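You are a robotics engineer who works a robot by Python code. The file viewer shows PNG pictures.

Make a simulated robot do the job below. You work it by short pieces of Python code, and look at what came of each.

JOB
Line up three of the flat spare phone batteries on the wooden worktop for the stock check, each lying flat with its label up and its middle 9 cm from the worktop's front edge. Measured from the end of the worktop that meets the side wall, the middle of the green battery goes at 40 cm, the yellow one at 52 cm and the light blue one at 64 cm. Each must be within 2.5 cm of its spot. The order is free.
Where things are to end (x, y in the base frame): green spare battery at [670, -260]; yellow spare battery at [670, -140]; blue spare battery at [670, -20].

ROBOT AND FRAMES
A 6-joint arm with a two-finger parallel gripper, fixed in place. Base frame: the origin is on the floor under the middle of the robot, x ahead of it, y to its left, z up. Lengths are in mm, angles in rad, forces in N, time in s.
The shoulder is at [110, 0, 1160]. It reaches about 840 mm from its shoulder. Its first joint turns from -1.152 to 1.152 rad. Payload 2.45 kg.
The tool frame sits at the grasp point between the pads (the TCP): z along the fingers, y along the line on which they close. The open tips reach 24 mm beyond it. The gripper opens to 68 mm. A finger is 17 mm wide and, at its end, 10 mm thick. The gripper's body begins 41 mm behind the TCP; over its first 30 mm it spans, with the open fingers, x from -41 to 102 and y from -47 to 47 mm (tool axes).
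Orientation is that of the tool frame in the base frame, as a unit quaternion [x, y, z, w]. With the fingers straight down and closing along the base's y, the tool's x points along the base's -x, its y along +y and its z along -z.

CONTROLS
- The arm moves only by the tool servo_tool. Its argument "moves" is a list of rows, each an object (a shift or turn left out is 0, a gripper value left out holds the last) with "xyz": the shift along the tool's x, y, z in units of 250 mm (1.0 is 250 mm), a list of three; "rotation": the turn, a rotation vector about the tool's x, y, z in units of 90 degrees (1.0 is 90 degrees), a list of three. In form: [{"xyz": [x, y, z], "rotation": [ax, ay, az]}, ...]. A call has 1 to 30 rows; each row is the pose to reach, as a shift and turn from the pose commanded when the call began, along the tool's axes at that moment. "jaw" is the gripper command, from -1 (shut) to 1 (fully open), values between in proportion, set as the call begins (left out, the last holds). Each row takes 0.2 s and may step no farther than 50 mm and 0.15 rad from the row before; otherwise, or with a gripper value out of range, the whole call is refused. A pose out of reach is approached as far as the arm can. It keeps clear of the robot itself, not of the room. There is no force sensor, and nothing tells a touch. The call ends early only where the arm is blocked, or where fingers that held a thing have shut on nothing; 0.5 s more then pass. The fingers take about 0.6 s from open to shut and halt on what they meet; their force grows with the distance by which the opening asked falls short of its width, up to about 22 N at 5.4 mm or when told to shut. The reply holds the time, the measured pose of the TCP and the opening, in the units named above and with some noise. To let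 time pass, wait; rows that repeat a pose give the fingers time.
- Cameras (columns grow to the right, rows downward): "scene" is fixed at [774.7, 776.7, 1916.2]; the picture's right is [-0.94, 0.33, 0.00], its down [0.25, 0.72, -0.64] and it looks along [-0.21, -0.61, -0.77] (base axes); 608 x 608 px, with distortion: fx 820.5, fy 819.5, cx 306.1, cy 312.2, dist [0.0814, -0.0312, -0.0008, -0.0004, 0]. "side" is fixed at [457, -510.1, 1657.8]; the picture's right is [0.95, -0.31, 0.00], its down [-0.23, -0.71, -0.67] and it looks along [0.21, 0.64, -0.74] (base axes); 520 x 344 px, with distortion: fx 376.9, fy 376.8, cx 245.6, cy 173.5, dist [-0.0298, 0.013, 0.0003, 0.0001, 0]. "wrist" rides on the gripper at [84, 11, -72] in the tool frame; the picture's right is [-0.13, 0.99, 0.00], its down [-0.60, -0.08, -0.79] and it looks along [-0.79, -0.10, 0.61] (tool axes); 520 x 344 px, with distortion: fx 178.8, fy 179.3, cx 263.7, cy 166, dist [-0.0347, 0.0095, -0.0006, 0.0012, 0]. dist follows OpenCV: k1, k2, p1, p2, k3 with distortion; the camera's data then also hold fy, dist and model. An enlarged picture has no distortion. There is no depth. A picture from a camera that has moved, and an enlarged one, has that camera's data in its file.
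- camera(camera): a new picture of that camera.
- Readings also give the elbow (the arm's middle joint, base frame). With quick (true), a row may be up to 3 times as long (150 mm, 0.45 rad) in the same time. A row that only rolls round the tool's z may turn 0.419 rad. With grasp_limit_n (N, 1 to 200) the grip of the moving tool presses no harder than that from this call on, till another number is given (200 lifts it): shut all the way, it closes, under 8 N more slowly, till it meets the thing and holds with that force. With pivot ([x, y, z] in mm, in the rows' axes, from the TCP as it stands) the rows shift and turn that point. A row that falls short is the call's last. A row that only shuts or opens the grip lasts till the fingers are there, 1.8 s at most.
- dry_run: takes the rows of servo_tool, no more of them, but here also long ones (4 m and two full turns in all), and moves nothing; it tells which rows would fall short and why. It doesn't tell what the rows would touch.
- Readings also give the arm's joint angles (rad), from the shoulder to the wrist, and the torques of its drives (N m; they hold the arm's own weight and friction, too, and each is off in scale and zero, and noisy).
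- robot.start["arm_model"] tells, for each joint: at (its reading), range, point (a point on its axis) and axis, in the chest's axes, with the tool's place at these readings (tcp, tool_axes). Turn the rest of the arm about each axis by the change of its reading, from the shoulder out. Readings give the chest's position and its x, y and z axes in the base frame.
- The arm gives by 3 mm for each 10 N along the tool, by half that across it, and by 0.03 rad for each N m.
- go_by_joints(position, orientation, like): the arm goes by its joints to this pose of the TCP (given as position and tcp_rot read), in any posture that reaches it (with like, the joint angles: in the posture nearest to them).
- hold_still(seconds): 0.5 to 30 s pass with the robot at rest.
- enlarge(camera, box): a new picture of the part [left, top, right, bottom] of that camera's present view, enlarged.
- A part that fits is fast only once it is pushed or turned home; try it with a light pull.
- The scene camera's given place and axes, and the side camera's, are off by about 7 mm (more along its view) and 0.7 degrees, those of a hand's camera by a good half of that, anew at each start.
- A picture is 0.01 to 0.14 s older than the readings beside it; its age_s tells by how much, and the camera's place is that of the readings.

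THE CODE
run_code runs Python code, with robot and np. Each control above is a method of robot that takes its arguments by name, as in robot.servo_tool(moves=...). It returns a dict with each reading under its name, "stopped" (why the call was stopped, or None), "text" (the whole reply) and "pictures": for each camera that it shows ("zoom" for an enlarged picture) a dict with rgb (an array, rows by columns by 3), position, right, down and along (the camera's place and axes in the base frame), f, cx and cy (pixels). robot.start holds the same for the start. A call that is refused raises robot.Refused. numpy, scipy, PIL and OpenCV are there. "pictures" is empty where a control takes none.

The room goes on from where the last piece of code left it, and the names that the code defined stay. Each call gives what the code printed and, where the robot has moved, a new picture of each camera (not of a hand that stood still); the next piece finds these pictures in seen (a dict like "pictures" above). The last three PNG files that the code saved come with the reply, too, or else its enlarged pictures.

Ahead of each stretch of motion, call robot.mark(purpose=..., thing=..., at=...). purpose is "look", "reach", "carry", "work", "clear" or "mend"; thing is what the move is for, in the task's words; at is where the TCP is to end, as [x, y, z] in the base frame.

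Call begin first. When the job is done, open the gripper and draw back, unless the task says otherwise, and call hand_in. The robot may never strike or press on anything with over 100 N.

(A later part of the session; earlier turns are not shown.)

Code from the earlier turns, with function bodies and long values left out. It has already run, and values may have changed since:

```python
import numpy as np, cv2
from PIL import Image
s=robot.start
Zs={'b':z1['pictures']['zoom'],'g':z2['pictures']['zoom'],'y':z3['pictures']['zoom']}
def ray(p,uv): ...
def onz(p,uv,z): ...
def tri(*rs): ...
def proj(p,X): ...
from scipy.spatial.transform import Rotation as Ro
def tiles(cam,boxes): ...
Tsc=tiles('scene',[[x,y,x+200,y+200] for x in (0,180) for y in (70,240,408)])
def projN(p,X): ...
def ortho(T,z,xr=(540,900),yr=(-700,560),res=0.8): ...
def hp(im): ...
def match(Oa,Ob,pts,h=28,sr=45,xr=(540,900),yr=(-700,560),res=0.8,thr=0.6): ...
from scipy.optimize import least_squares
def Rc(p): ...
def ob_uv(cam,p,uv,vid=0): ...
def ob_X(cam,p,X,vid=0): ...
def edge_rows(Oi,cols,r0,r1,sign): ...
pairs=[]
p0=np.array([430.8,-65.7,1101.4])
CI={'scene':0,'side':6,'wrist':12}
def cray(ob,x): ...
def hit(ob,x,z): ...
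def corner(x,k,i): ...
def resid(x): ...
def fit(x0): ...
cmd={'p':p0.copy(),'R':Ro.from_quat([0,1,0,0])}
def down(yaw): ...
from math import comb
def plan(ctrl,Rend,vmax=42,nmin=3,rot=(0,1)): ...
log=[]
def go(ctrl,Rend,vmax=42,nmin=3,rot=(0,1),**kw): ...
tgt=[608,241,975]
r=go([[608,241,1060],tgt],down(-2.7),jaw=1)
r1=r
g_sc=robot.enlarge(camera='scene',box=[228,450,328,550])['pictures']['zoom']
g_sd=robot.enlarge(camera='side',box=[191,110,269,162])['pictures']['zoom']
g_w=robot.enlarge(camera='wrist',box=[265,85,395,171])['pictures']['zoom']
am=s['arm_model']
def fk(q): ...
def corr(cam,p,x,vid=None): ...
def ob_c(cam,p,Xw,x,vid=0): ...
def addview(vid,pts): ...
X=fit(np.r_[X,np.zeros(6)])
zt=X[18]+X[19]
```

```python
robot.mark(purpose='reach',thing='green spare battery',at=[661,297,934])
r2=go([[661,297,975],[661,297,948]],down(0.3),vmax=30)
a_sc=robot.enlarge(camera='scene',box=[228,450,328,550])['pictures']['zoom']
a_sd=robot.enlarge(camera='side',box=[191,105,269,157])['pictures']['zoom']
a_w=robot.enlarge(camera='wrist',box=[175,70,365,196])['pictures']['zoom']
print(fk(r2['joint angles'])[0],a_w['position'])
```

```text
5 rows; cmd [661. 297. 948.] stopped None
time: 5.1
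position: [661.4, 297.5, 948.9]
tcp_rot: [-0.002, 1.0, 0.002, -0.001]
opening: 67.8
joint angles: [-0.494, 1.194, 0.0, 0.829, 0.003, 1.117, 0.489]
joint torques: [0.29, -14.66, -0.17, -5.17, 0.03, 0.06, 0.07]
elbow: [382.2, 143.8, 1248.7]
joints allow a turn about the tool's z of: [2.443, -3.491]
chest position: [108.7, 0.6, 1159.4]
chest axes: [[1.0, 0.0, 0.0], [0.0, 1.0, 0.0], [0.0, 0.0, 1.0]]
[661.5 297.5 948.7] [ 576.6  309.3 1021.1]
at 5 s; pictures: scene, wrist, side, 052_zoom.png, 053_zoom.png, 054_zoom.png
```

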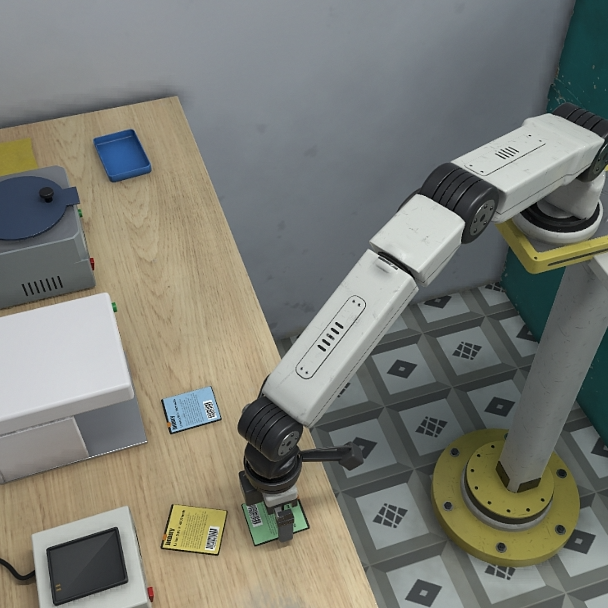

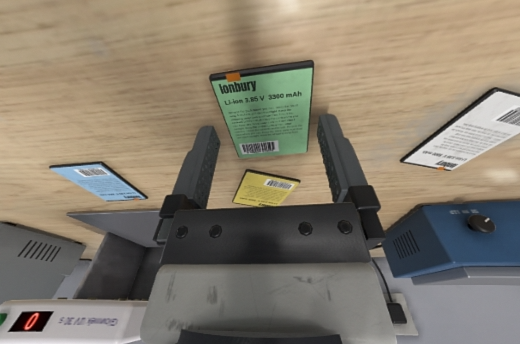

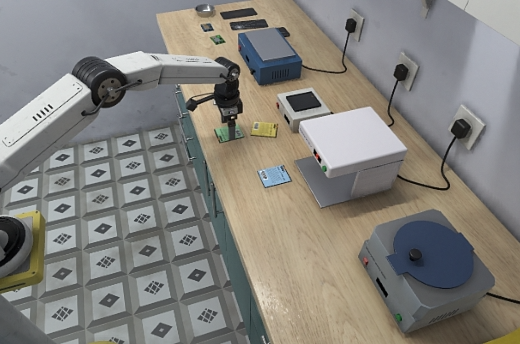

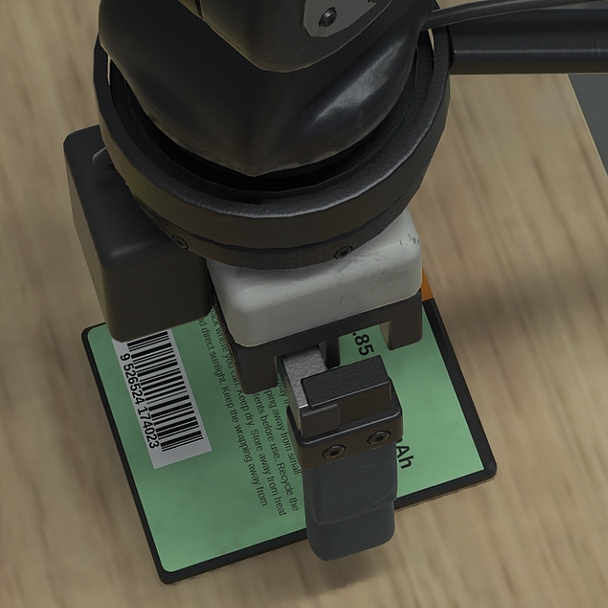

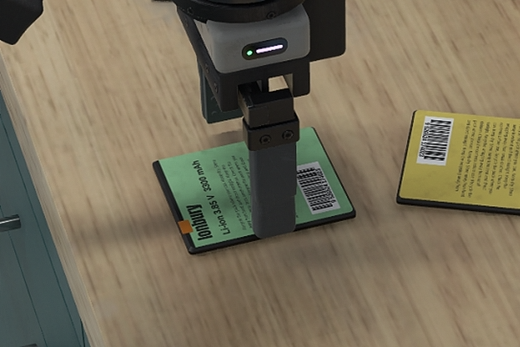

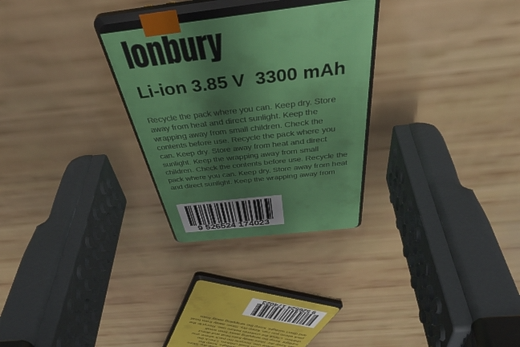

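```python
Tw2=addview(2,[(x,y) for x in range(600,800,25) for y in range(0,440,25)])
NV=3
X=fit(np.r_[X,np.zeros(6)])
zt=X[18]+X[19]
for cam,p,c in [('scene',a_sc,[(498,470),(162,578),(80,329)]),('side',a_sd,[(189,249),(152,161),(312,126),(356,211)]),('wrist',a_w,[(94,22),(176,242),(361,229)])]:
    P=np.array([hit(ob_uv(cam,p,uv,2),X,zt) for uv in c]);print(cam,P)
import os;os.remove('o.png')
a_w2=robot.enlarge(camera='wrist',box=[180,50,350,163])['pictures']['zoom']
Image.fromarray(cv2.resize(a_w2['rgb'],None,fx=2,fy=2,interpolation=cv2.INTER_CUBIC)).save('w.png')
a_w3=robot.enlarge(camera='wrist',box=[200,50,287,108])['pictures']['zoom']
Image.fromarray(cv2.resize(a_w3['rgb'],None,fx=2,fy=2,interpolation=cv2.INTER_CUBIC)).save('w3.png')
```

```text
[[624.8 175.2   0.7  -1.    9.7]
 [650.4 175.2   0.8  -1.1   9.7]
 [675.2 150.4   1.   -1.7   9.5]
 [724.8  24.8   1.2  -2.2   9.7]
 [749.6  24.8   1.4  -2.6   9.8]]
rms 0.4498429716362201
scene [-0.9 -0.3 -4.7 -1.4 -9.9 -4.5] +- [1.2 1.2 2.1 0.9 0.9 0.7]
side [-3.8 -1.2  3.8 -2.   0.9  0.4] +- [1.2 1.1 1.3 1.  1.2 1. ]
wrist [-1.5  1.3  4.4  4.4 -3.8 -7.8] +- [0.5 0.5 0.9 1.1 1.2 1. ]
z,t,L,W [909.3   3.4  75.5  60.8] +- [0.7 0.2 0.2 0.2]
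b [730.4 100.1  -0.2] +- [0.7 0.5 0.2]
g [607.2 239.4 177.3] +- [0.7 0.6 0.2]
y [768.5 282.3 -26.1] +- [0.8 0.7 0.2]
gap,edges [   1.1  578.6 -654.7] +- [0.3 0.6 1.2]
views [ 0.1 -0.1  0.5 -0.4  0.4  1.   0.2  0.  -0.   0.1 -0.6 -1.8 -0.2  0.
 -0.5 -0.2  0.6  0.7] +- [0.4 0.4 0.4 0.9 1.  1.  0.3 0.4 0.3 0.9 1.1 1.1 0.4 0.4 0.4 1.  1.3 1.1]
scene [[625.3 329.4 912.8]
 [700.7 329.8 912.8]
 [701.7 268.6 912.8]]
side [[626.4 268.6 912.8]
 [625.7 328.9 912.8]
 [700.7 329.7 912.8]
 [702.3 269.5 912.8]]
wrist [[626.7 268.1 912.8]
 [701.4 268.8 912.8]
 [702.  330.7 912.8]]
at 5 s; pictures: w.png, w3.png
```

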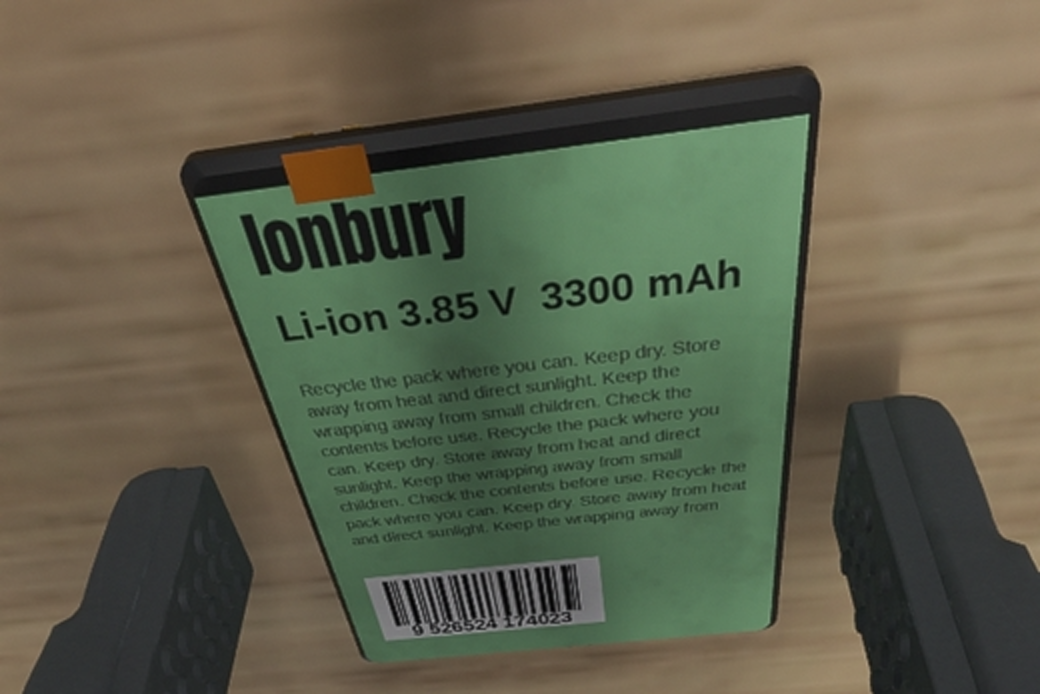

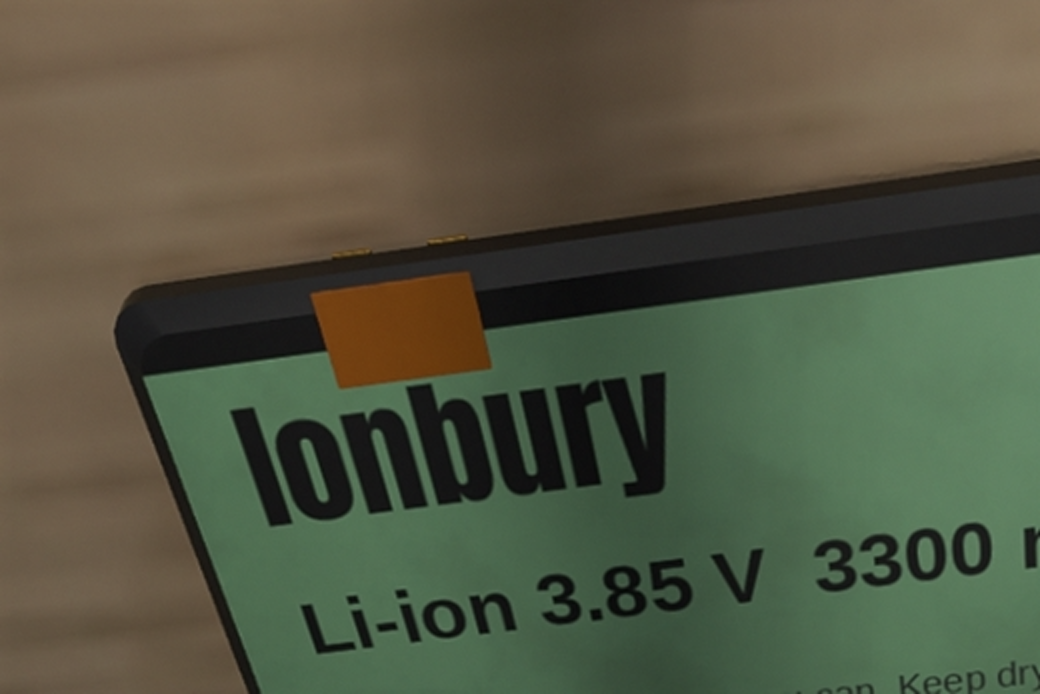

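```python
robot.mark(purpose='reach',thing='green spare battery',at=[663,298.4,933.8])
r3=go([[663,298.4,944],[663,298.4,933.8]],down(0.5),vmax=10)
r4=robot.servo_tool(moves=[{}],jaw=-1,grasp_limit_n=15);print(r4['text'])
b_sc=robot.enlarge(camera='scene',box=[228,460,328,560])['pictures']['zoom']
b_sd=robot.enlarge(camera='side',box=[191,105,269,157])['pictures']['zoom']
b_w=robot.enlarge(camera='wrist',box=[170,55,370,188])['pictures']['zoom']
```

```text
3 rows; cmd [663.  298.4 933.8] stopped None
time: 6.0
position: [664.3, 300.3, 934.9]
tcp_rot: [-0.002, 1.0, 0.002, -0.001]
opening: 67.8
joint angles: [-0.494, 1.236, 0.0, 0.792, 0.003, 1.112, 0.489]
joint torques: [0.52, -14.07, -0.29, -5.25, -0.06, -0.01, 0.03]
elbow: [383.6, 146.5, 1238.7]
joints allow a turn about the tool's z of: [2.443, -3.491]
chest position: [108.7, 0.6, 1159.4]
chest axes: [[1.0, 0.0, 0.0], [0.0, 1.0, 0.0], [0.0, 0.0, 1.0]]
time: 6.8
position: [663.7, 297.4, 935.0]
tcp_rot: [-0.005, 1.0, 0.0, 0.0]
opening: 61.4
joint angles: [-0.494, 1.232, 0.0, 0.801, 0.002, 1.107, 0.483]
joint torques: [-0.21, -13.11, -0.21, -4.03, -0.01, 0.22, 0.07]
elbow: [381.5, 145.4, 1235.6]
joints allow a turn about the tool's z of: [2.443, -3.491]
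chest position: [108.7, 0.6, 1159.4]
chest axes: [[1.0, 0.0, 0.0], [0.0, 1.0, 0.0], [0.0, 0.0, 1.0]]
at 7 s; pictures: scene, wrist, side, 066_zoom.png, 067_zoom.png, 068_zoom.png
```

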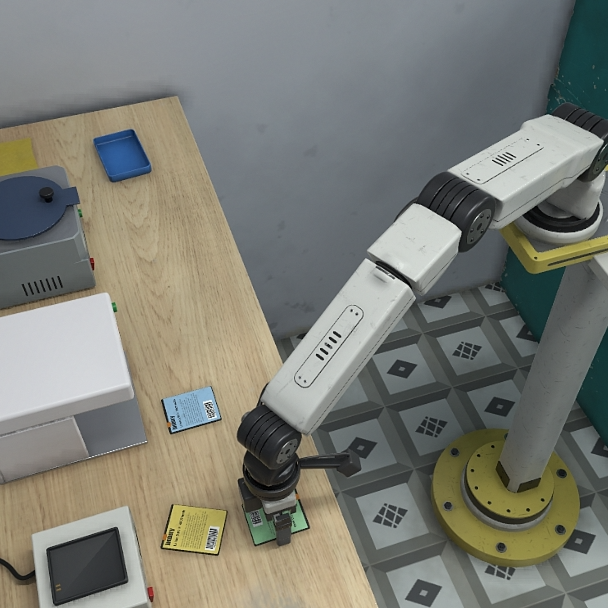

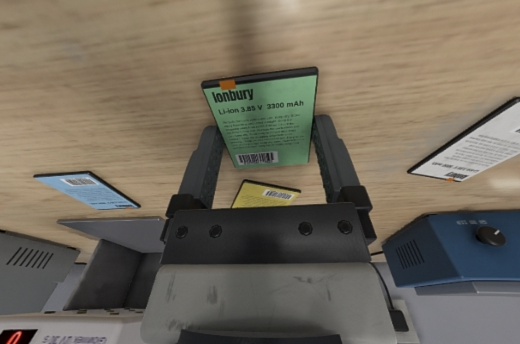

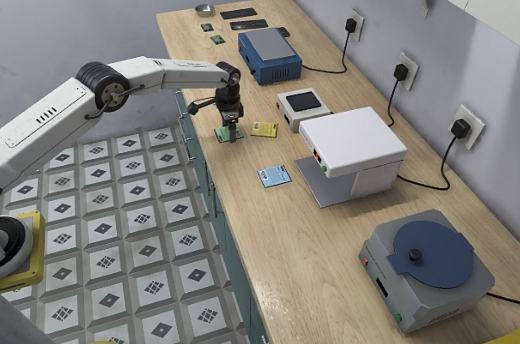

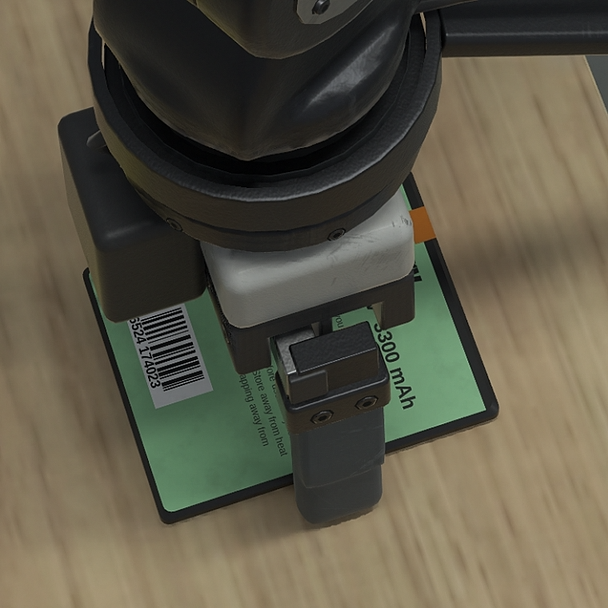

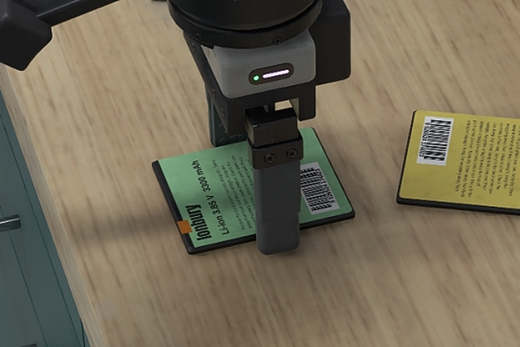

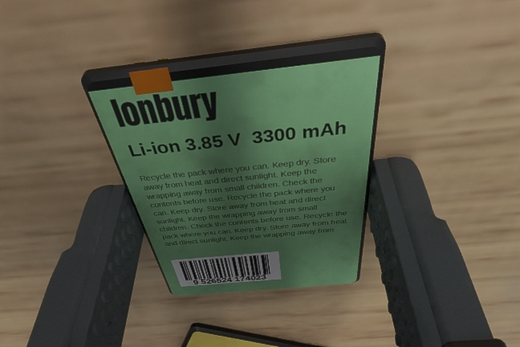

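```python
robot.mark(purpose='carry',thing='green spare battery',at=[670,-260,935])
r5=go([[663,298.4,957],[663.5,280,965]],down(0.5),vmax=15)
c_w=robot.enlarge(camera='wrist',box=[170,55,370,188])['pictures']['zoom']
print(fk(r3['joint angles'])[0],fk(r4['joint angles'])[0],fk(r5['joint angles'])[0])
```

```text
4 rows; cmd [663.5 280.  965. ] stopped None
time: 8.0
position: [663.0, 279.4, 965.8]
tcp_rot: [-0.005, 1.0, 0.0, 0.0]
opening: 61.4
joint angles: [-0.468, 1.129, 0.0, 0.901, 0.002, 1.11, 0.457]
joint torques: [0.28, -14.9, -0.24, -5.08, -0.04, 0.02, 0.05]
elbow: [374.3, 135.4, 1271.0]
joints allow a turn about the tool's z of: [2.443, -3.316]
chest position: [108.7, 0.6, 1159.4]
chest axes: [[1.0, 0.0, 0.0], [0.0, 1.0, 0.0], [0.0, 0.0, 1.0]]
[664.1 298.9 934.2] [663.3 298.3 933.9] [662.6 279.6 966.1]
at 8 s; pictures: scene, wrist, side, 071_zoom.png
```

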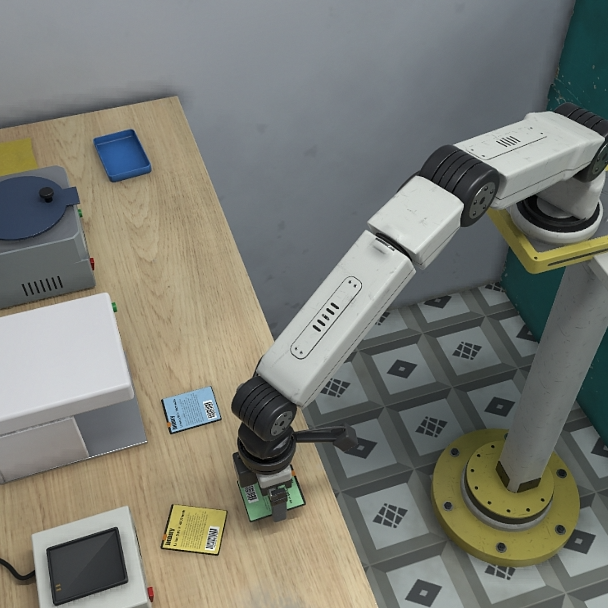

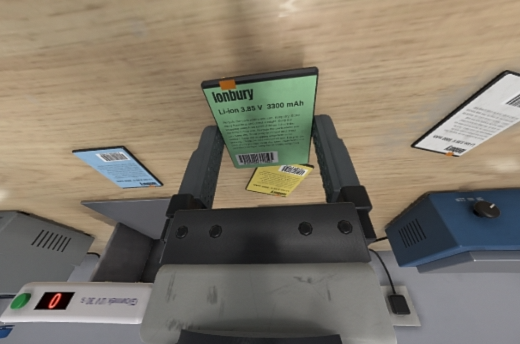

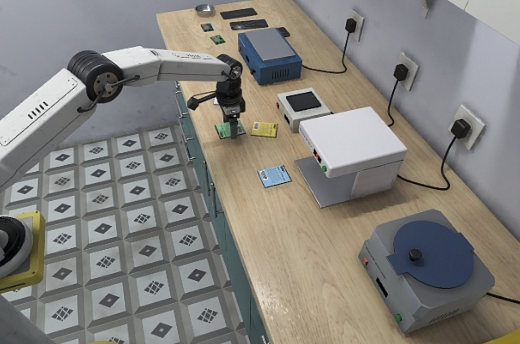

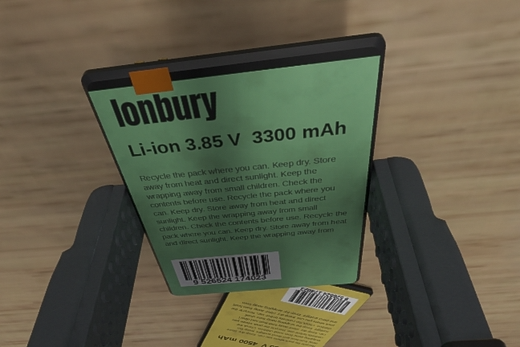

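```python
ctrl=[[670,-230,975],[670,-262,985],[670,-260,970],[670,-260,934.2]]
print(plan(ctrl,down(0),vmax=40)[1][-7:])
r6=go(ctrl,down(0),vmax=40)
d_w=robot.enlarge(camera='wrist',box=[170,55,370,188])['pictures']['zoom']
def zoomat(cam,P,w):
    u,v=proj(corr(cam,s['pictures'][cam],X),P);h=w if cam=='scene' else w*2/3
    H,W=s['pictures'][cam]['rgb'].shape[:2]
    u=np.clip(u,w/2,W-w/2);v=np.clip(v,h/2,H-h/2)
    return robot.enlarge(camera=cam,box=[int(u-w/2),int(v-h/2),int(u+w/2),int(v+h/2)])['pictures']['zoom']
zoomat('scene',[670,-260,925],100);zoomat('side',[670,-260,925],90);print(fk(r6['joint angles'])[0])
```

```text
[[ 669.1 -178.1  975.3]
 [ 669.5 -211.9  974.8]
 [ 669.8 -239.3  971.9]
 [ 670.  -257.2  961.4]
 [ 670.  -260.   946.5]
 [ 670.  -260.   937.3]
 [ 670.  -260.   934.2]]
21 rows; cmd [ 670.  -260.   934.2] stopped None
time: 12.5
position: [669.6, -258.9, 934.3]
tcp_rot: [-0.001, 1.0, -0.001, -0.001]
opening: 61.4
joint angles: [0.433, 1.176, 0.0, 0.906, -0.005, 1.058, -0.433]
joint torques: [0.26, -14.87, -0.23, -5.09, -0.03, 0.0, 0.04]
elbow: [384.9, -128.4, 1257.4]
joints allow a turn about the tool's z of: [3.316, -2.443]
chest position: [108.7, 0.6, 1159.4]
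chest axes: [[1.0, 0.0, 0.0], [0.0, 1.0, 0.0], [0.0, 0.0, 1.0]]
[ 669.9 -259.7  935.5]
at 13 s; pictures: scene, wrist, side, 074_zoom.png, 075_zoom.png, 076_zoom.png
```

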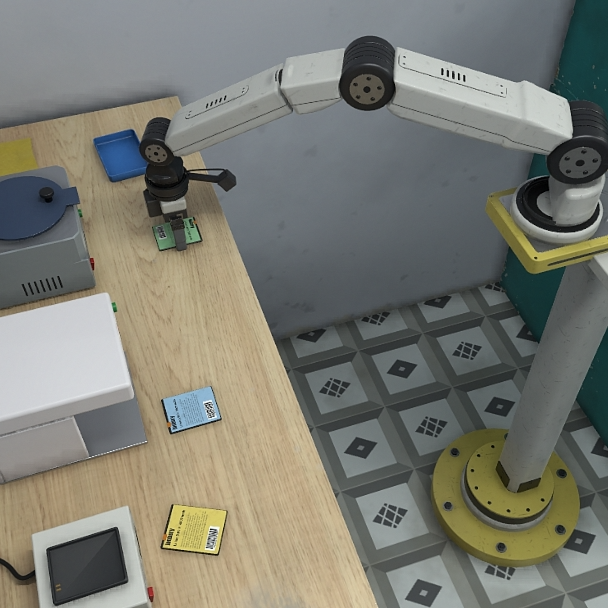

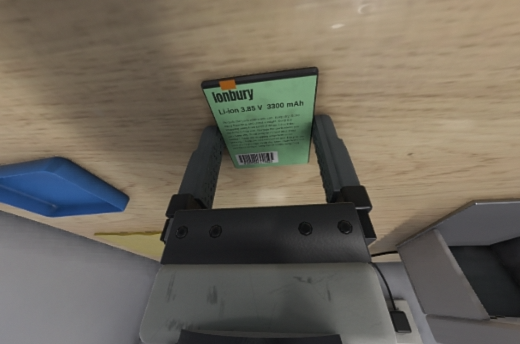

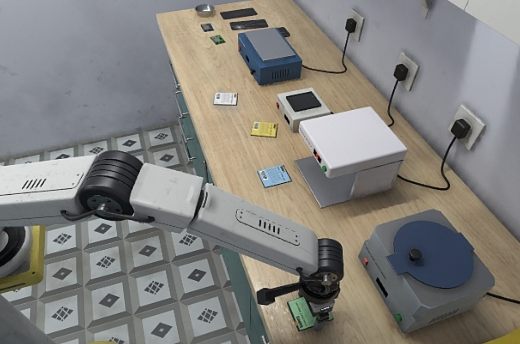

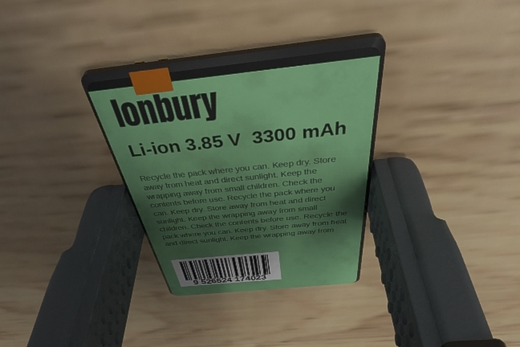

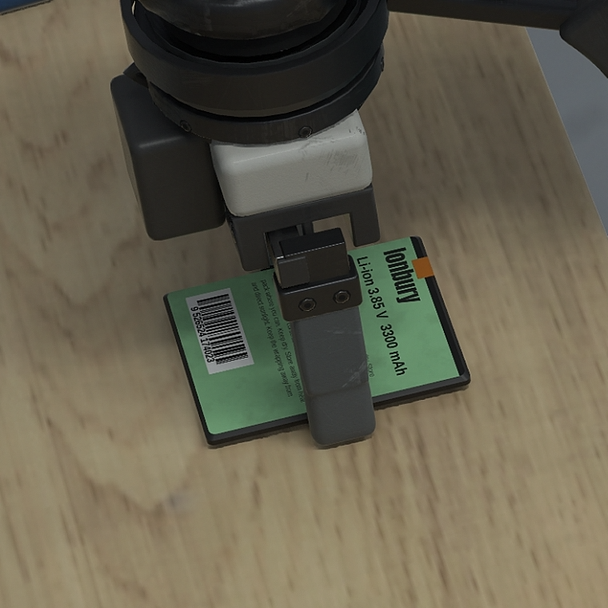

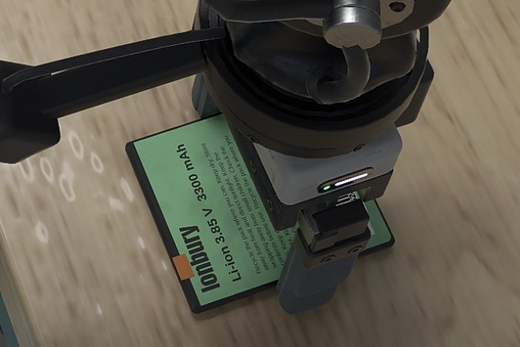

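```python
def lean(yaw,phi): return down(yaw)*Ro.from_euler('y',-phi,degrees=True)
print(lean(0,30).as_matrix()*10)
ZT=910.0
def gpose(c,yaw,phi,d,h):
    R=lean(yaw,phi);u=np.array([np.cos(np.radians(yaw)),np.sin(np.radians(yaw)),0])
    return np.array([c[0],c[1],ZT+h])-d*u-R.apply([8.5,0,24]),R
def row(p,R): return {'xyz':(cmd['R'].inv().apply(p-cmd['p'])/250).tolist(),'rotation':((cmd['R'].inv()*R).as_rotvec()/(np.pi/2)).tolist()}
for phi,d in [(0,8),(20,25),(25,20),(25,26),(30,8),(30,14),(30,20),(33,10),(35,3),(35,10),(40,0)]:
    p,R=gpose([768.5,282.3],-26.1,phi,d,0)
    print(phi,d,p,round(np.linalg.norm(p+R.apply([0,0,-177])-[110,0,1160]),1),robot.dry_run(moves=[row(p+[0,0,20],R),row(p,R)])['text'])
Rn=cmd['R'];pn=fk(r6['joint angles'])[0]
ims=[]
for cam,wd in (('scene',100),('side',110)):
    z=zoomat(cam,pn+Rn.apply([70,11,-65]),wd);q=corr(cam,z,X);im=z['rgb'].copy()
    for xx in range(60,121,10):
        for zz in range(-100,-39,10):
            u=proj(q,pn+Rn.apply([xx,11,zz]));cv2.circle(im,(int(u[0]),int(u[1])),2,(255,0,0) if (xx!=100 and zz!=-70) else (255,255,0),-1)
    Image.fromarray(im).save(cam+'_c.png')
```

```text
[[-8.7  0.   5. ]
 [ 0.  10.   0. ]
 [-5.   0.  -8.7]]
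0 8 [768.9 282.1 934. ] 718.5 would fall short: row 1, 2 (row 1: the arm is stretched; short by 110.0 mm and 0.087 rad; no clear posture reaches the last pose from here)
20 25 [745.9 293.4 935.5] 666.3 would fall short: row 2 (row 2: the arm is stretched; short by 10.0 mm and 0.0 rad; no clear posture reaches the last pose from here; it does with the tool turned by [0.436, -0.209, 0.175] rad about the base axes)
25 20 [748.3 292.2 935.3] 660.3 every row is in reach
25 26 [743.  294.8 935.3] 657.0 every row is in reach
30 8 [757.2 287.9 935. ] 658.9 every row is in reach
30 14 [751.8 290.5 935. ] 655.6 every row is in reach
30 20 [746.4 293.1 935. ] 652.3 every row is in reach
33 10 [754.2 289.3 934.8] 653.4 every row is in reach
35 3 [759.7 286.6 934.5] 654.3 every row is in reach
35 10 [753.4 289.7 934.5] 650.6 every row is in reach
40 0 [760.5 286.2 933.8] 649.6 every row is in reach
at 13 s; pictures: scene, wrist, side, scene_c.png, side_c.png
```

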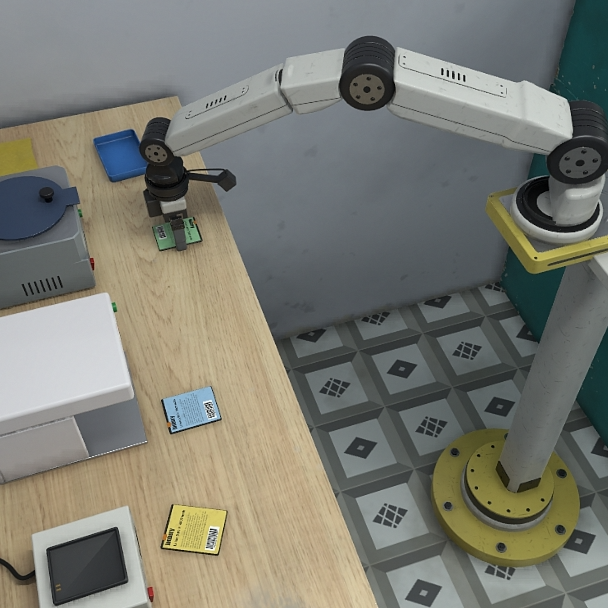

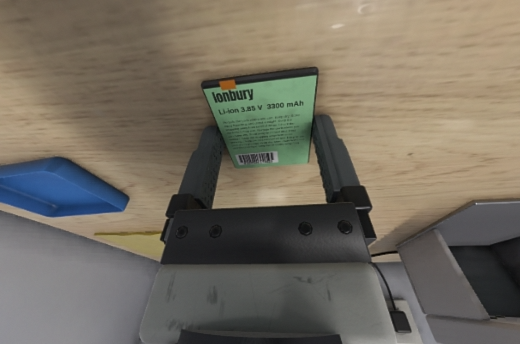

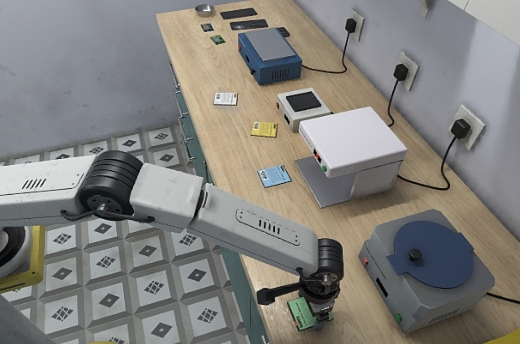

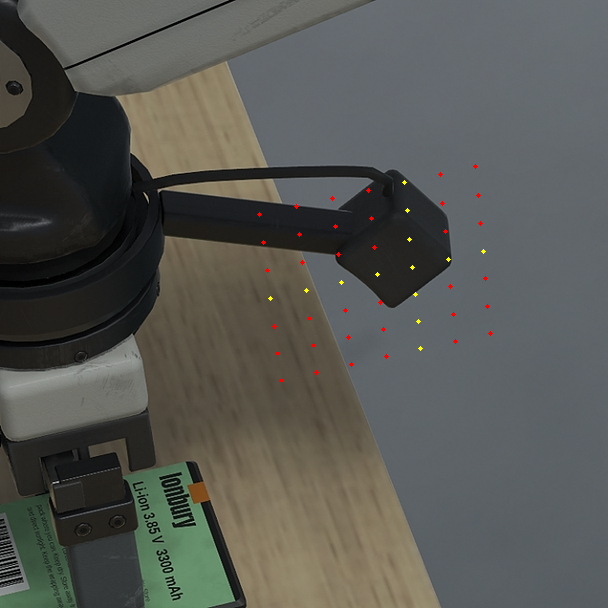

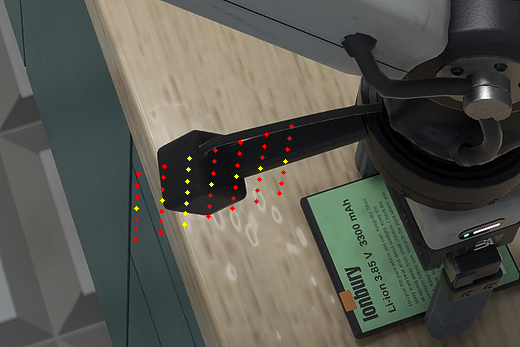

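```python
py,Ry=gpose([768.5,282.3],-26.1,33,6,0)
ctrl=[[670,-260,985],[670,-260,1000],[670,-255,1000],[690,280,990],py+[0,0,50],py+[0,0,14]]
rows,P=plan(ctrl,Ry,vmax=44,rot=(.08,.92));print(P[:5],P[-4:])
dr=robot.dry_run(moves=rows)['text'];print(dr)
if 'every row' in dr:
    robot.mark(purpose='clear',thing='green spare battery',at=[670,-260,934])
    print(robot.servo_tool(moves=[{}],jaw=1)['opening'])
    robot.mark(purpose='reach',thing='yellow spare battery',at=py.tolist())
    r7=go(ctrl,Ry,vmax=44,rot=(.08,.92))
    e_sc=zoomat('scene',[768,282,915],100);e_sd=zoomat('side',[768,282,915],78)
    e_w=robot.enlarge(camera='wrist',box=[180,70,350,183])['pictures']['zoom'];print(fk(r7['joint angles'])[0])
```

```text
[[ 670.  -260.   937.8]
 [ 670.  -259.9  948.7]
 [ 670.1 -257.7  966.6]
 [ 671.1 -239.1  982.5]
 [ 673.  -207.2  988.8]] [[745.7 270.2 969.9]
 [753.6 284.1 961.7]
 [757.5 287.5 952.4]
 [757.8 287.6 948.8]]
every row is in reach
68.1
20 rows; cmd [757.8 287.6 948.8] stopped None
time: 17.6
position: [758.3, 288.5, 949.1]
tcp_rot: [0.216, 0.934, -0.061, 0.277]
opening: 68.1
joint angles: [-0.531, 1.403, 0.0, 0.506, -0.576, 0.969, 1.253]
joint torques: [0.29, -15.03, -0.02, -5.5, -0.23, -0.02, 0.0]
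elbow: [384.3, 160.0, 1183.9]
joints allow a turn about the tool's z of: [1.745, -4.189]
chest position: [108.7, 0.6, 1159.4]
chest axes: [[1.0, 0.0, 0.0], [0.0, 1.0, 0.0], [0.0, 0.0, 1.0]]
[757.6 288.1 949.1]
at 18 s; pictures: scene, wrist, side, 095_zoom.png, 096_zoom.png, 097_zoom.png
```

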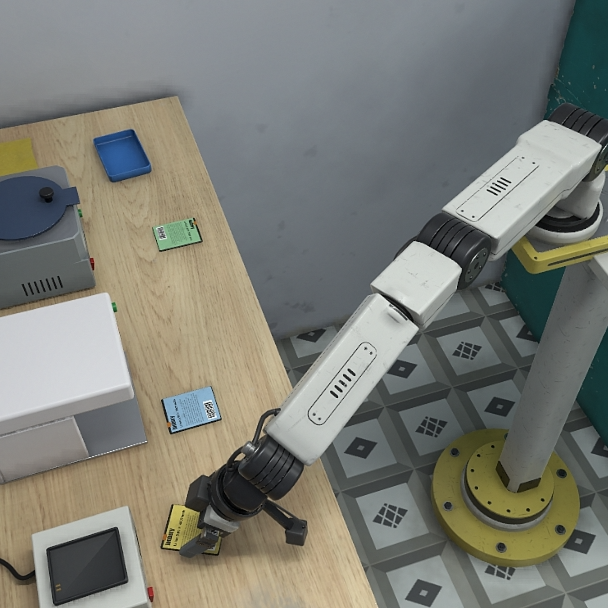

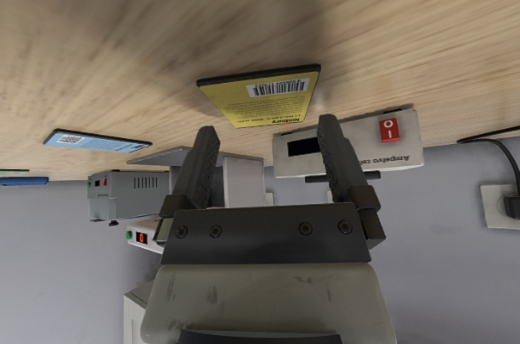

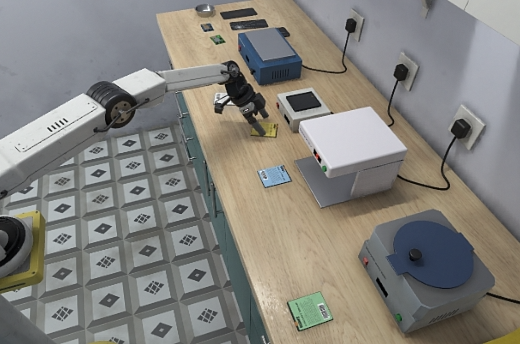

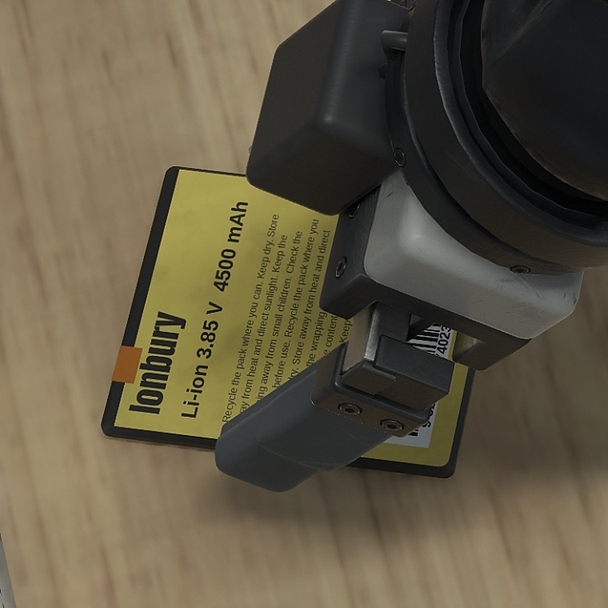

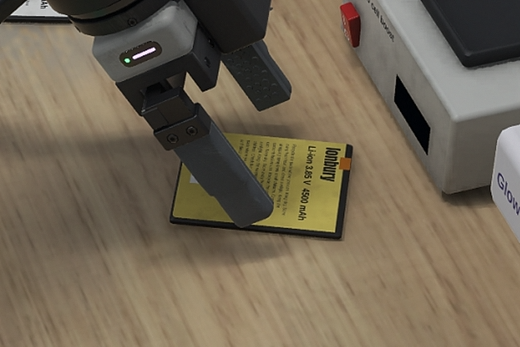

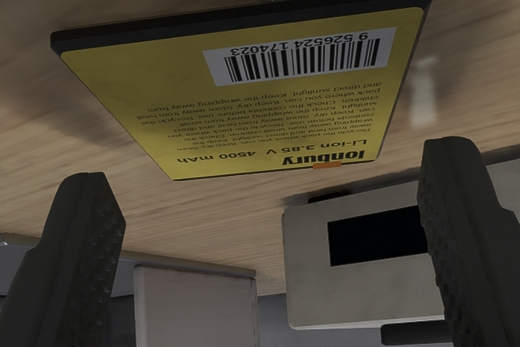

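```python
def rel(P,c,yaw): return Ro.from_euler('z',-yaw,degrees=True).apply(np.array(P)-[c[0],c[1],0])
for cam,p,c in [('scene',e_sc,[(101,429),(168,165),(455,471)]),('side',e_sd,[(353,145),(341,236),(169,218)]),('wrist',e_w,[(52,50),(430,5),(172,180),(378,161)])]:
    for z in ((912.8,914,915) if cam=='wrist' else (912.8,)):
        P=np.array([onz(corr(cam,p,X),uv,z) for uv in c]);print(cam,z,rel(P,[768.5,282.3],-26.1)[:,:2].round(1).tolist())
pf,Rf=fk(r7['joint angles'])
for sy in (-1,1):
    for sx in (1,-1):
        T=pf+Rf@[sx*8.5,sy*35,24];print(rel(T,[768.5,282.3],-26.1),proj(corr('side',e_sd,X),T),proj(corr('scene',e_sc,X),T),proj(corr('wrist',e_w,X),T))
```

```text
scene 912.8 [[37.4, 31.0], [37.7, -30.5], [-38.8, 30.4]]
side 912.8 [[38.3, 30.5], [38.3, -31.0], [-37.8, -30.1]]
wrist 912.8 [[-34.9, -31.1], [-34.0, 31.1], [40.2, -30.7], [41.7, 31.6]]
wrist 914 [[-36.8, -30.2], [-36.0, 30.6], [36.5, -29.8], [37.9, 31.1]]
wrist 915 [[-38.4, -29.4], [-37.6, 30.2], [33.4, -29.0], [34.8, 30.6]]
[ -6.3 -34.4 924.1] [239.6 212.2] [363.2 148.2] [102.2 170.2]
[  7.9 -34.4 933.4] [273.1 199.3] [294.3 120.6] [126.7 225. ]
[ -6.6  35.6 924.5] [256.7 108.7] [293.8 451.9] [429.6 137.7]
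[  7.7  35.6 933.7] [289.   95.6] [221.5 424.9] [420.4 199.3]
at 18 s; pictures: none, as the robot has not moved
```

```python
robot.mark(purpose='reach',thing='yellow spare battery',at=py.tolist())
r8=go([py+[0,-.3,-.7]],Ry,vmax=10)
r9=robot.servo_tool(moves=[{}],jaw=-1,grasp_limit_n=18);print(r9['text'])
f_sc=zoomat('scene',[768,282,915],100);f_sd=zoomat('side',[768,282,915],78)
f_w=robot.enlarge(camera='wrist',box=[175,70,355,190])['pictures']['zoom'];print(fk(r8['joint angles'])[0],fk(r9['joint angles'])[0])
```

```text
3 rows; cmd [757.8 287.3 934.1] stopped None
time: 18.6
position: [758.6, 287.1, 934.6]
tcp_rot: [0.216, 0.934, -0.062, 0.277]
opening: 68.1
joint angles: [-0.531, 1.438, 0.0, 0.482, -0.581, 0.962, 1.26]
joint torques: [0.23, -14.2, -0.2, -5.33, -0.26, -0.17, 0.0]
elbow: [383.2, 161.6, 1171.1]
joints allow a turn about the tool's z of: [1.745, -4.189]
chest position: [108.7, 0.6, 1159.4]
chest axes: [[1.0, 0.0, 0.0], [0.0, 1.0, 0.0], [0.0, 0.0, 1.0]]
time: 19.1
position: [758.8, 287.5, 934.5]
tcp_rot: [0.216, 0.934, -0.064, 0.276]
opening: 61.1
joint angles: [-0.531, 1.445, 0.0, 0.468, -0.581, 0.97, 1.258]
joint torques: [-0.24, -13.49, -0.1, -4.73, -0.01, -0.1, 0.0]
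elbow: [385.4, 158.1, 1170.0]
joints allow a turn about the tool's z of: [1.745, -4.189]
chest position: [108.7, 0.6, 1159.4]
chest axes: [[1.0, 0.0, 0.0], [0.0, 1.0, 0.0], [0.0, 0.0, 1.0]]
[757.1 287.6 934.3] [757.7 287.4 934.5]
at 19 s; pictures: scene, wrist, side, 101_zoom.png, 102_zoom.png, 103_zoom.png
```

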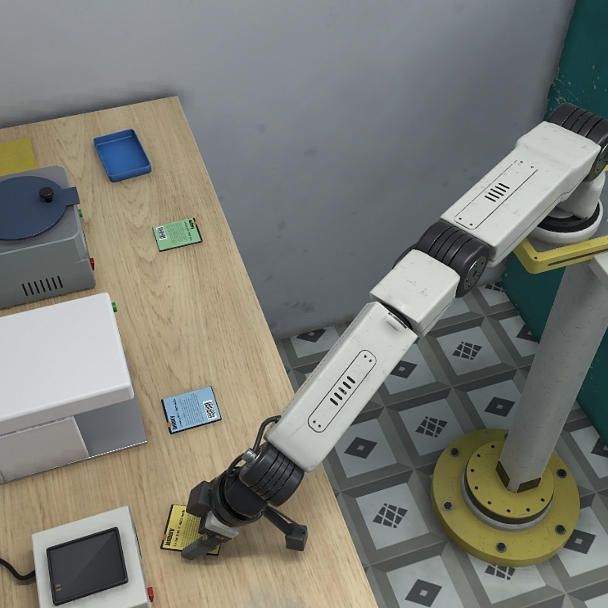

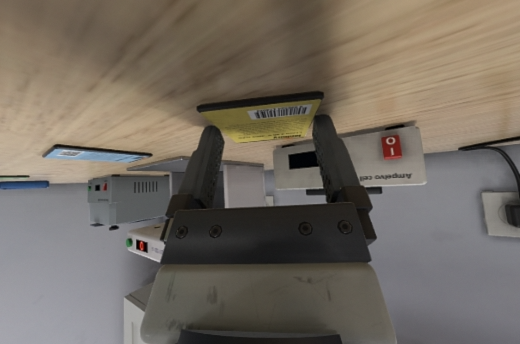

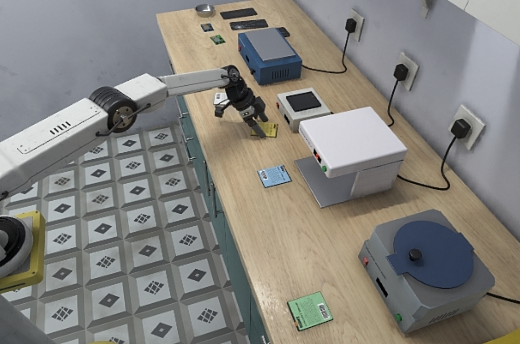

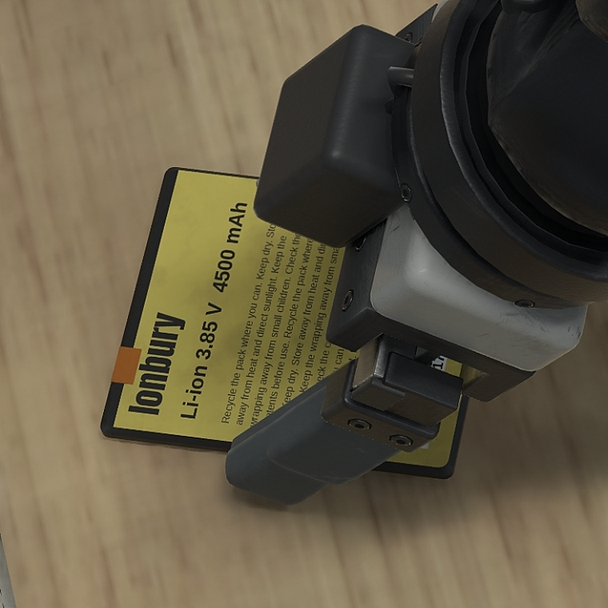

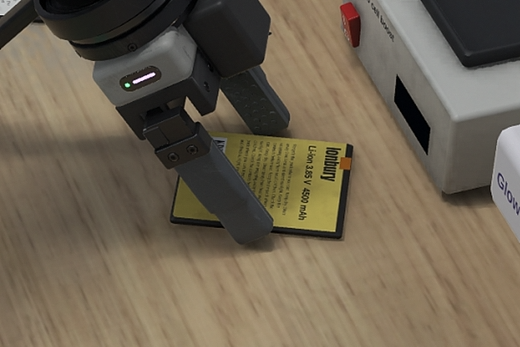

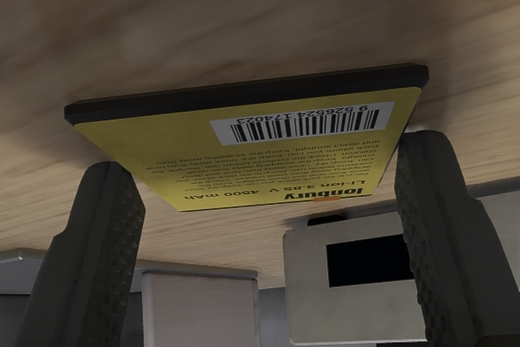

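```python
pt,Rt=gpose([670,-140],0,33,6,-.7)
robot.mark(purpose='carry',thing='yellow spare battery',at=pt.tolist())
r10=go([cmd['p']+[0,0,20],cmd['p']+[-14,-14,28]],lean(-24,33),vmax=14)
h_w=robot.enlarge(camera='wrist',box=[175,70,355,190])['pictures']['zoom']
```

```text
4 rows; cmd [743.8 273.3 962.1] stopped None
time: 20.4
position: [744.7, 273.6, 961.4]
tcp_rot: [0.201, 0.938, -0.059, 0.278]
opening: 61.0
joint angles: [-0.52, 1.239, 0.0, 0.791, -0.623, 0.853, 1.297]
joint torques: [0.81, -15.98, -0.27, -5.3, -0.41, -0.18, 0.07]
elbow: [376.4, 151.8, 1239.4]
joints allow a turn about the tool's z of: [1.571, -4.189]
chest position: [108.7, 0.6, 1159.4]
chest axes: [[1.0, 0.0, 0.0], [0.0, 1.0, 0.0], [0.0, 0.0, 1.0]]
at 20 s; pictures: scene, wrist, side, 106_zoom.png
```

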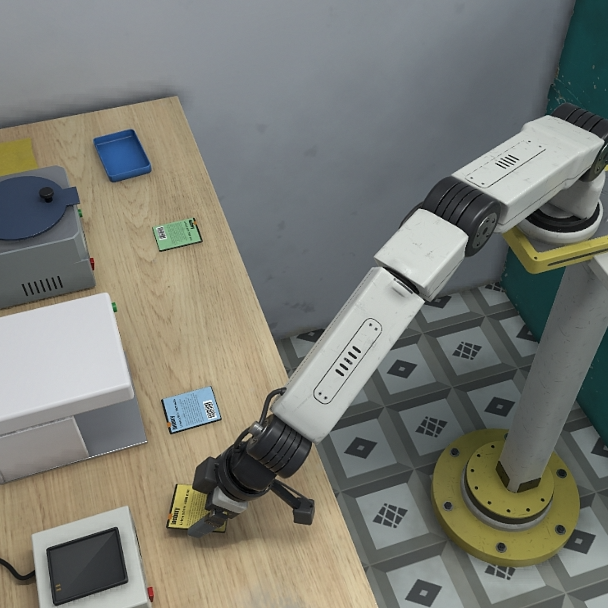

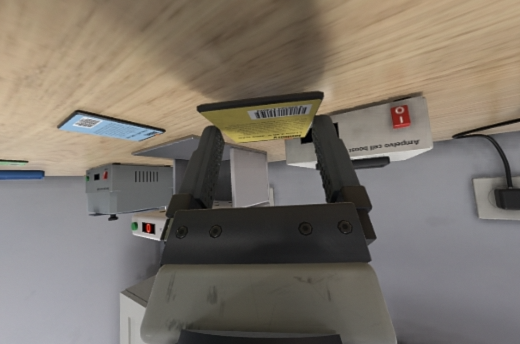

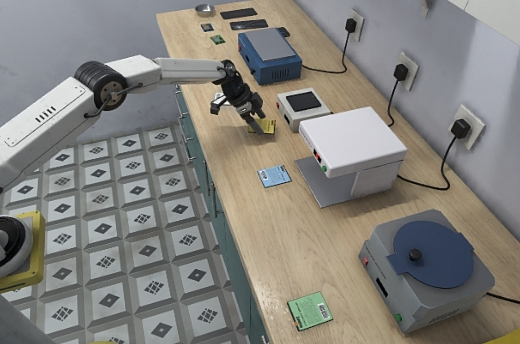

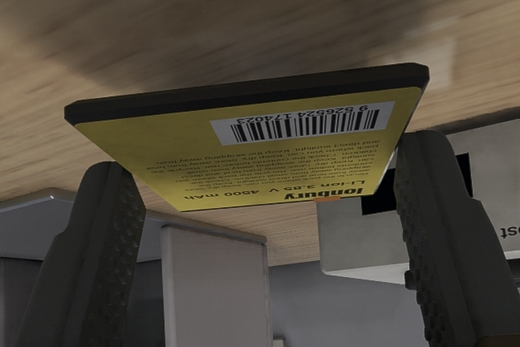

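```python
def ik(p,R,q0):
    idx=[0,1,3,4,5,6]
    def f(v):
        q=np.zeros(7);q[idx]=v;P,M=fk(q)
        return np.r_[P-p,200*(Ro.from_matrix(M)*R.inv()).as_rotvec()]
    q=np.zeros(7);q[idx]=least_squares(f,np.array(q0)[idx]).x;return q
def jpath(rows,P,q):
    for rw,p in zip(rows,P):
        q=ik(p,cmd['R']*Ro.from_rotvec(np.array(rw['rotation'])*np.pi/2),q);print(p,q.round(2).tolist())
ctrl=[[715,150,970],[735,-100,965],[pt[0],-145,972],pt+[0,0,28],pt]
rows,P=plan(ctrl,Rt,vmax=30,rot=(0,.45));jpath(rows,P,r10['joint angles']);print(robot.dry_run(moves=rows)['text'])
```

```text
[743.3 271.1 962.2] [-0.52, 1.23, 0.0, 0.81, -0.63, 0.84, 1.3]
[741.9 264.7 962.6] [-0.51, 1.2, 0.0, 0.86, -0.64, 0.81, 1.29]
[739.9 253.9 963.1] [-0.49, 1.16, 0.0, 0.94, -0.65, 0.76, 1.29]
[737.5 238.8 963.8] [-0.47, 1.12, 0.0, 1.02, -0.67, 0.7, 1.27]
[734.9 219.3 964.5] [-0.44, 1.07, 0.0, 1.12, -0.68, 0.62, 1.24]
[732.3 195.3 965.1] [-0.39, 1.02, 0.0, 1.22, -0.7, 0.54, 1.19]
[729.5 167.  965.7] [-0.34, 0.97, 0.0, 1.31, -0.7, 0.45, 1.11]
[726.8 138.2 966.2] [-0.28, 0.93, 0.0, 1.39, -0.67, 0.36, 0.99]
[724.  109.4 966.6] [-0.22, 0.9, 0.0, 1.45, -0.6, 0.29, 0.83]
[721.   80.6 966.8] [-0.16, 0.87, 0.0, 1.5, -0.44, 0.22, 0.57]
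[717.5  51.9 967. ] [-0.1, 0.86, 0.0, 1.53, -0.3, 0.19, 0.38]
[713.6  23.2 967.2] [-0.05, 0.84, 0.0, 1.56, -0.15, 0.17, 0.19]
[708.9  -5.3 967.2] [0.01, 0.83, 0.0, 1.59, 0.04, 0.15, -0.05]
[703.2 -33.7 967.1] [0.07, 0.82, 0.0, 1.61, 0.26, 0.15, -0.31]
[696.3 -61.8 966.7] [0.13, 0.81, 0.0, 1.63, 0.47, 0.15, -0.57]
[687.8 -89.  965.8] [0.18, 0.8, 0.0, 1.64, 0.67, 0.16, -0.81]
[ 678.7 -111.2  964.1] [0.23, 0.8, 0.0, 1.66, 0.82, 0.17, -1.01]
[ 669.3 -128.2  960.7] [0.27, 0.79, 0.0, 1.68, 0.95, 0.18, -1.17]
[ 661.  -138.3  953.1] [0.3, 0.8, 0.0, 1.7, 1.09, 0.18, -1.34]
[ 658.3 -140.   942.8] [0.3, 0.82, 0.0, 1.7, 1.22, 0.17, -1.47]
[ 658.1 -140.   936.2] [0.3, 0.84, 0.0, 1.7, 1.28, 0.17, -1.53]
[ 658.1 -140.   934.1] [0.3, 0.84, 0.0, 1.7, 1.3, 0.17, -1.55]
every row is in reach
at 20 s; pictures: scene, wrist, side
```

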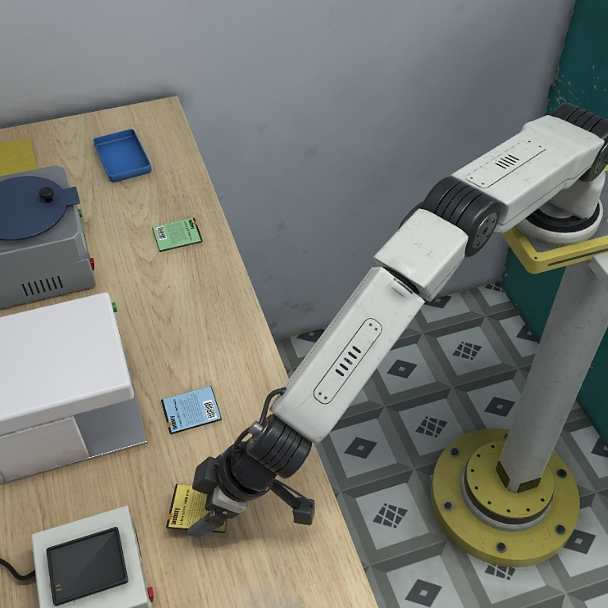

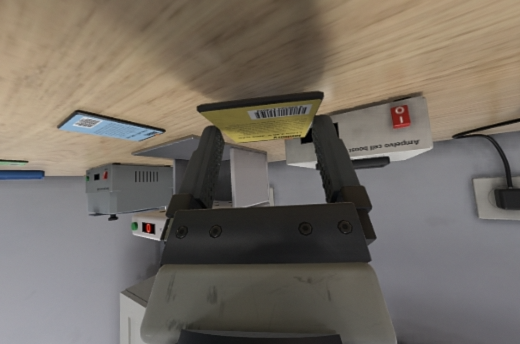

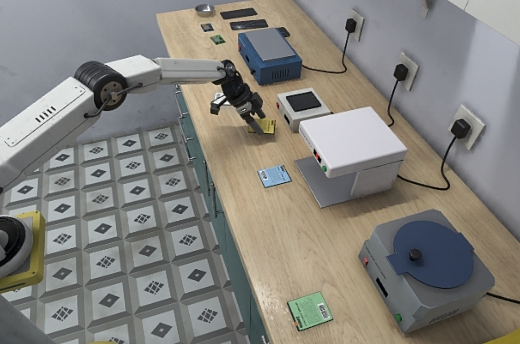

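```python
ctrl=[[700,150,972],[738,-100,965],[pt[0],-145,972],pt+[0,0,28],pt+[0,0,.1]]
r11=go(ctrl,Rt,vmax=30,rot=(0,.45))
i_w=robot.enlarge(camera='wrist',box=[175,70,355,190])['pictures']['zoom']
zoomat('scene',[660,-140,925],100);print(fk(r11['joint angles'])[0])
n=robot.enlarge(camera='scene',box=[145,370,245,470])['pictures']['zoom'];print(cv2.phaseCorrelate(hp(n['rgb']),hp(Zs['b']['rgb'])))
```

```text
22 rows; cmd [ 658.1 -140.   934.2] stopped None
time: 25.0
position: [657.7, -139.7, 934.9]
tcp_rot: [0.001, 0.959, 0.0, 0.285]
opening: 61.0
joint angles: [0.3, 0.841, 0.0, 1.7, 1.302, 0.166, -1.548]
joint torques: [0.78, -10.87, -0.2, -3.11, -0.12, 0.09, 0.06]
elbow: [353.6, -76.1, 1348.0]
joints allow a turn about the tool's z of: [4.538, -1.396]
chest position: [108.7, 0.6, 1159.4]
chest axes: [[1.0, 0.0, 0.0], [0.0, 1.0, 0.0], [0.0, 0.0, 1.0]]
[ 658.2 -140.2  934.5]
((0.5055933681113629, 0.5015153376937178), 0.9908133626953125)
at 25 s; pictures: scene, wrist, side, 111_zoom.png, 112_zoom.png, 113_zoom.png
```

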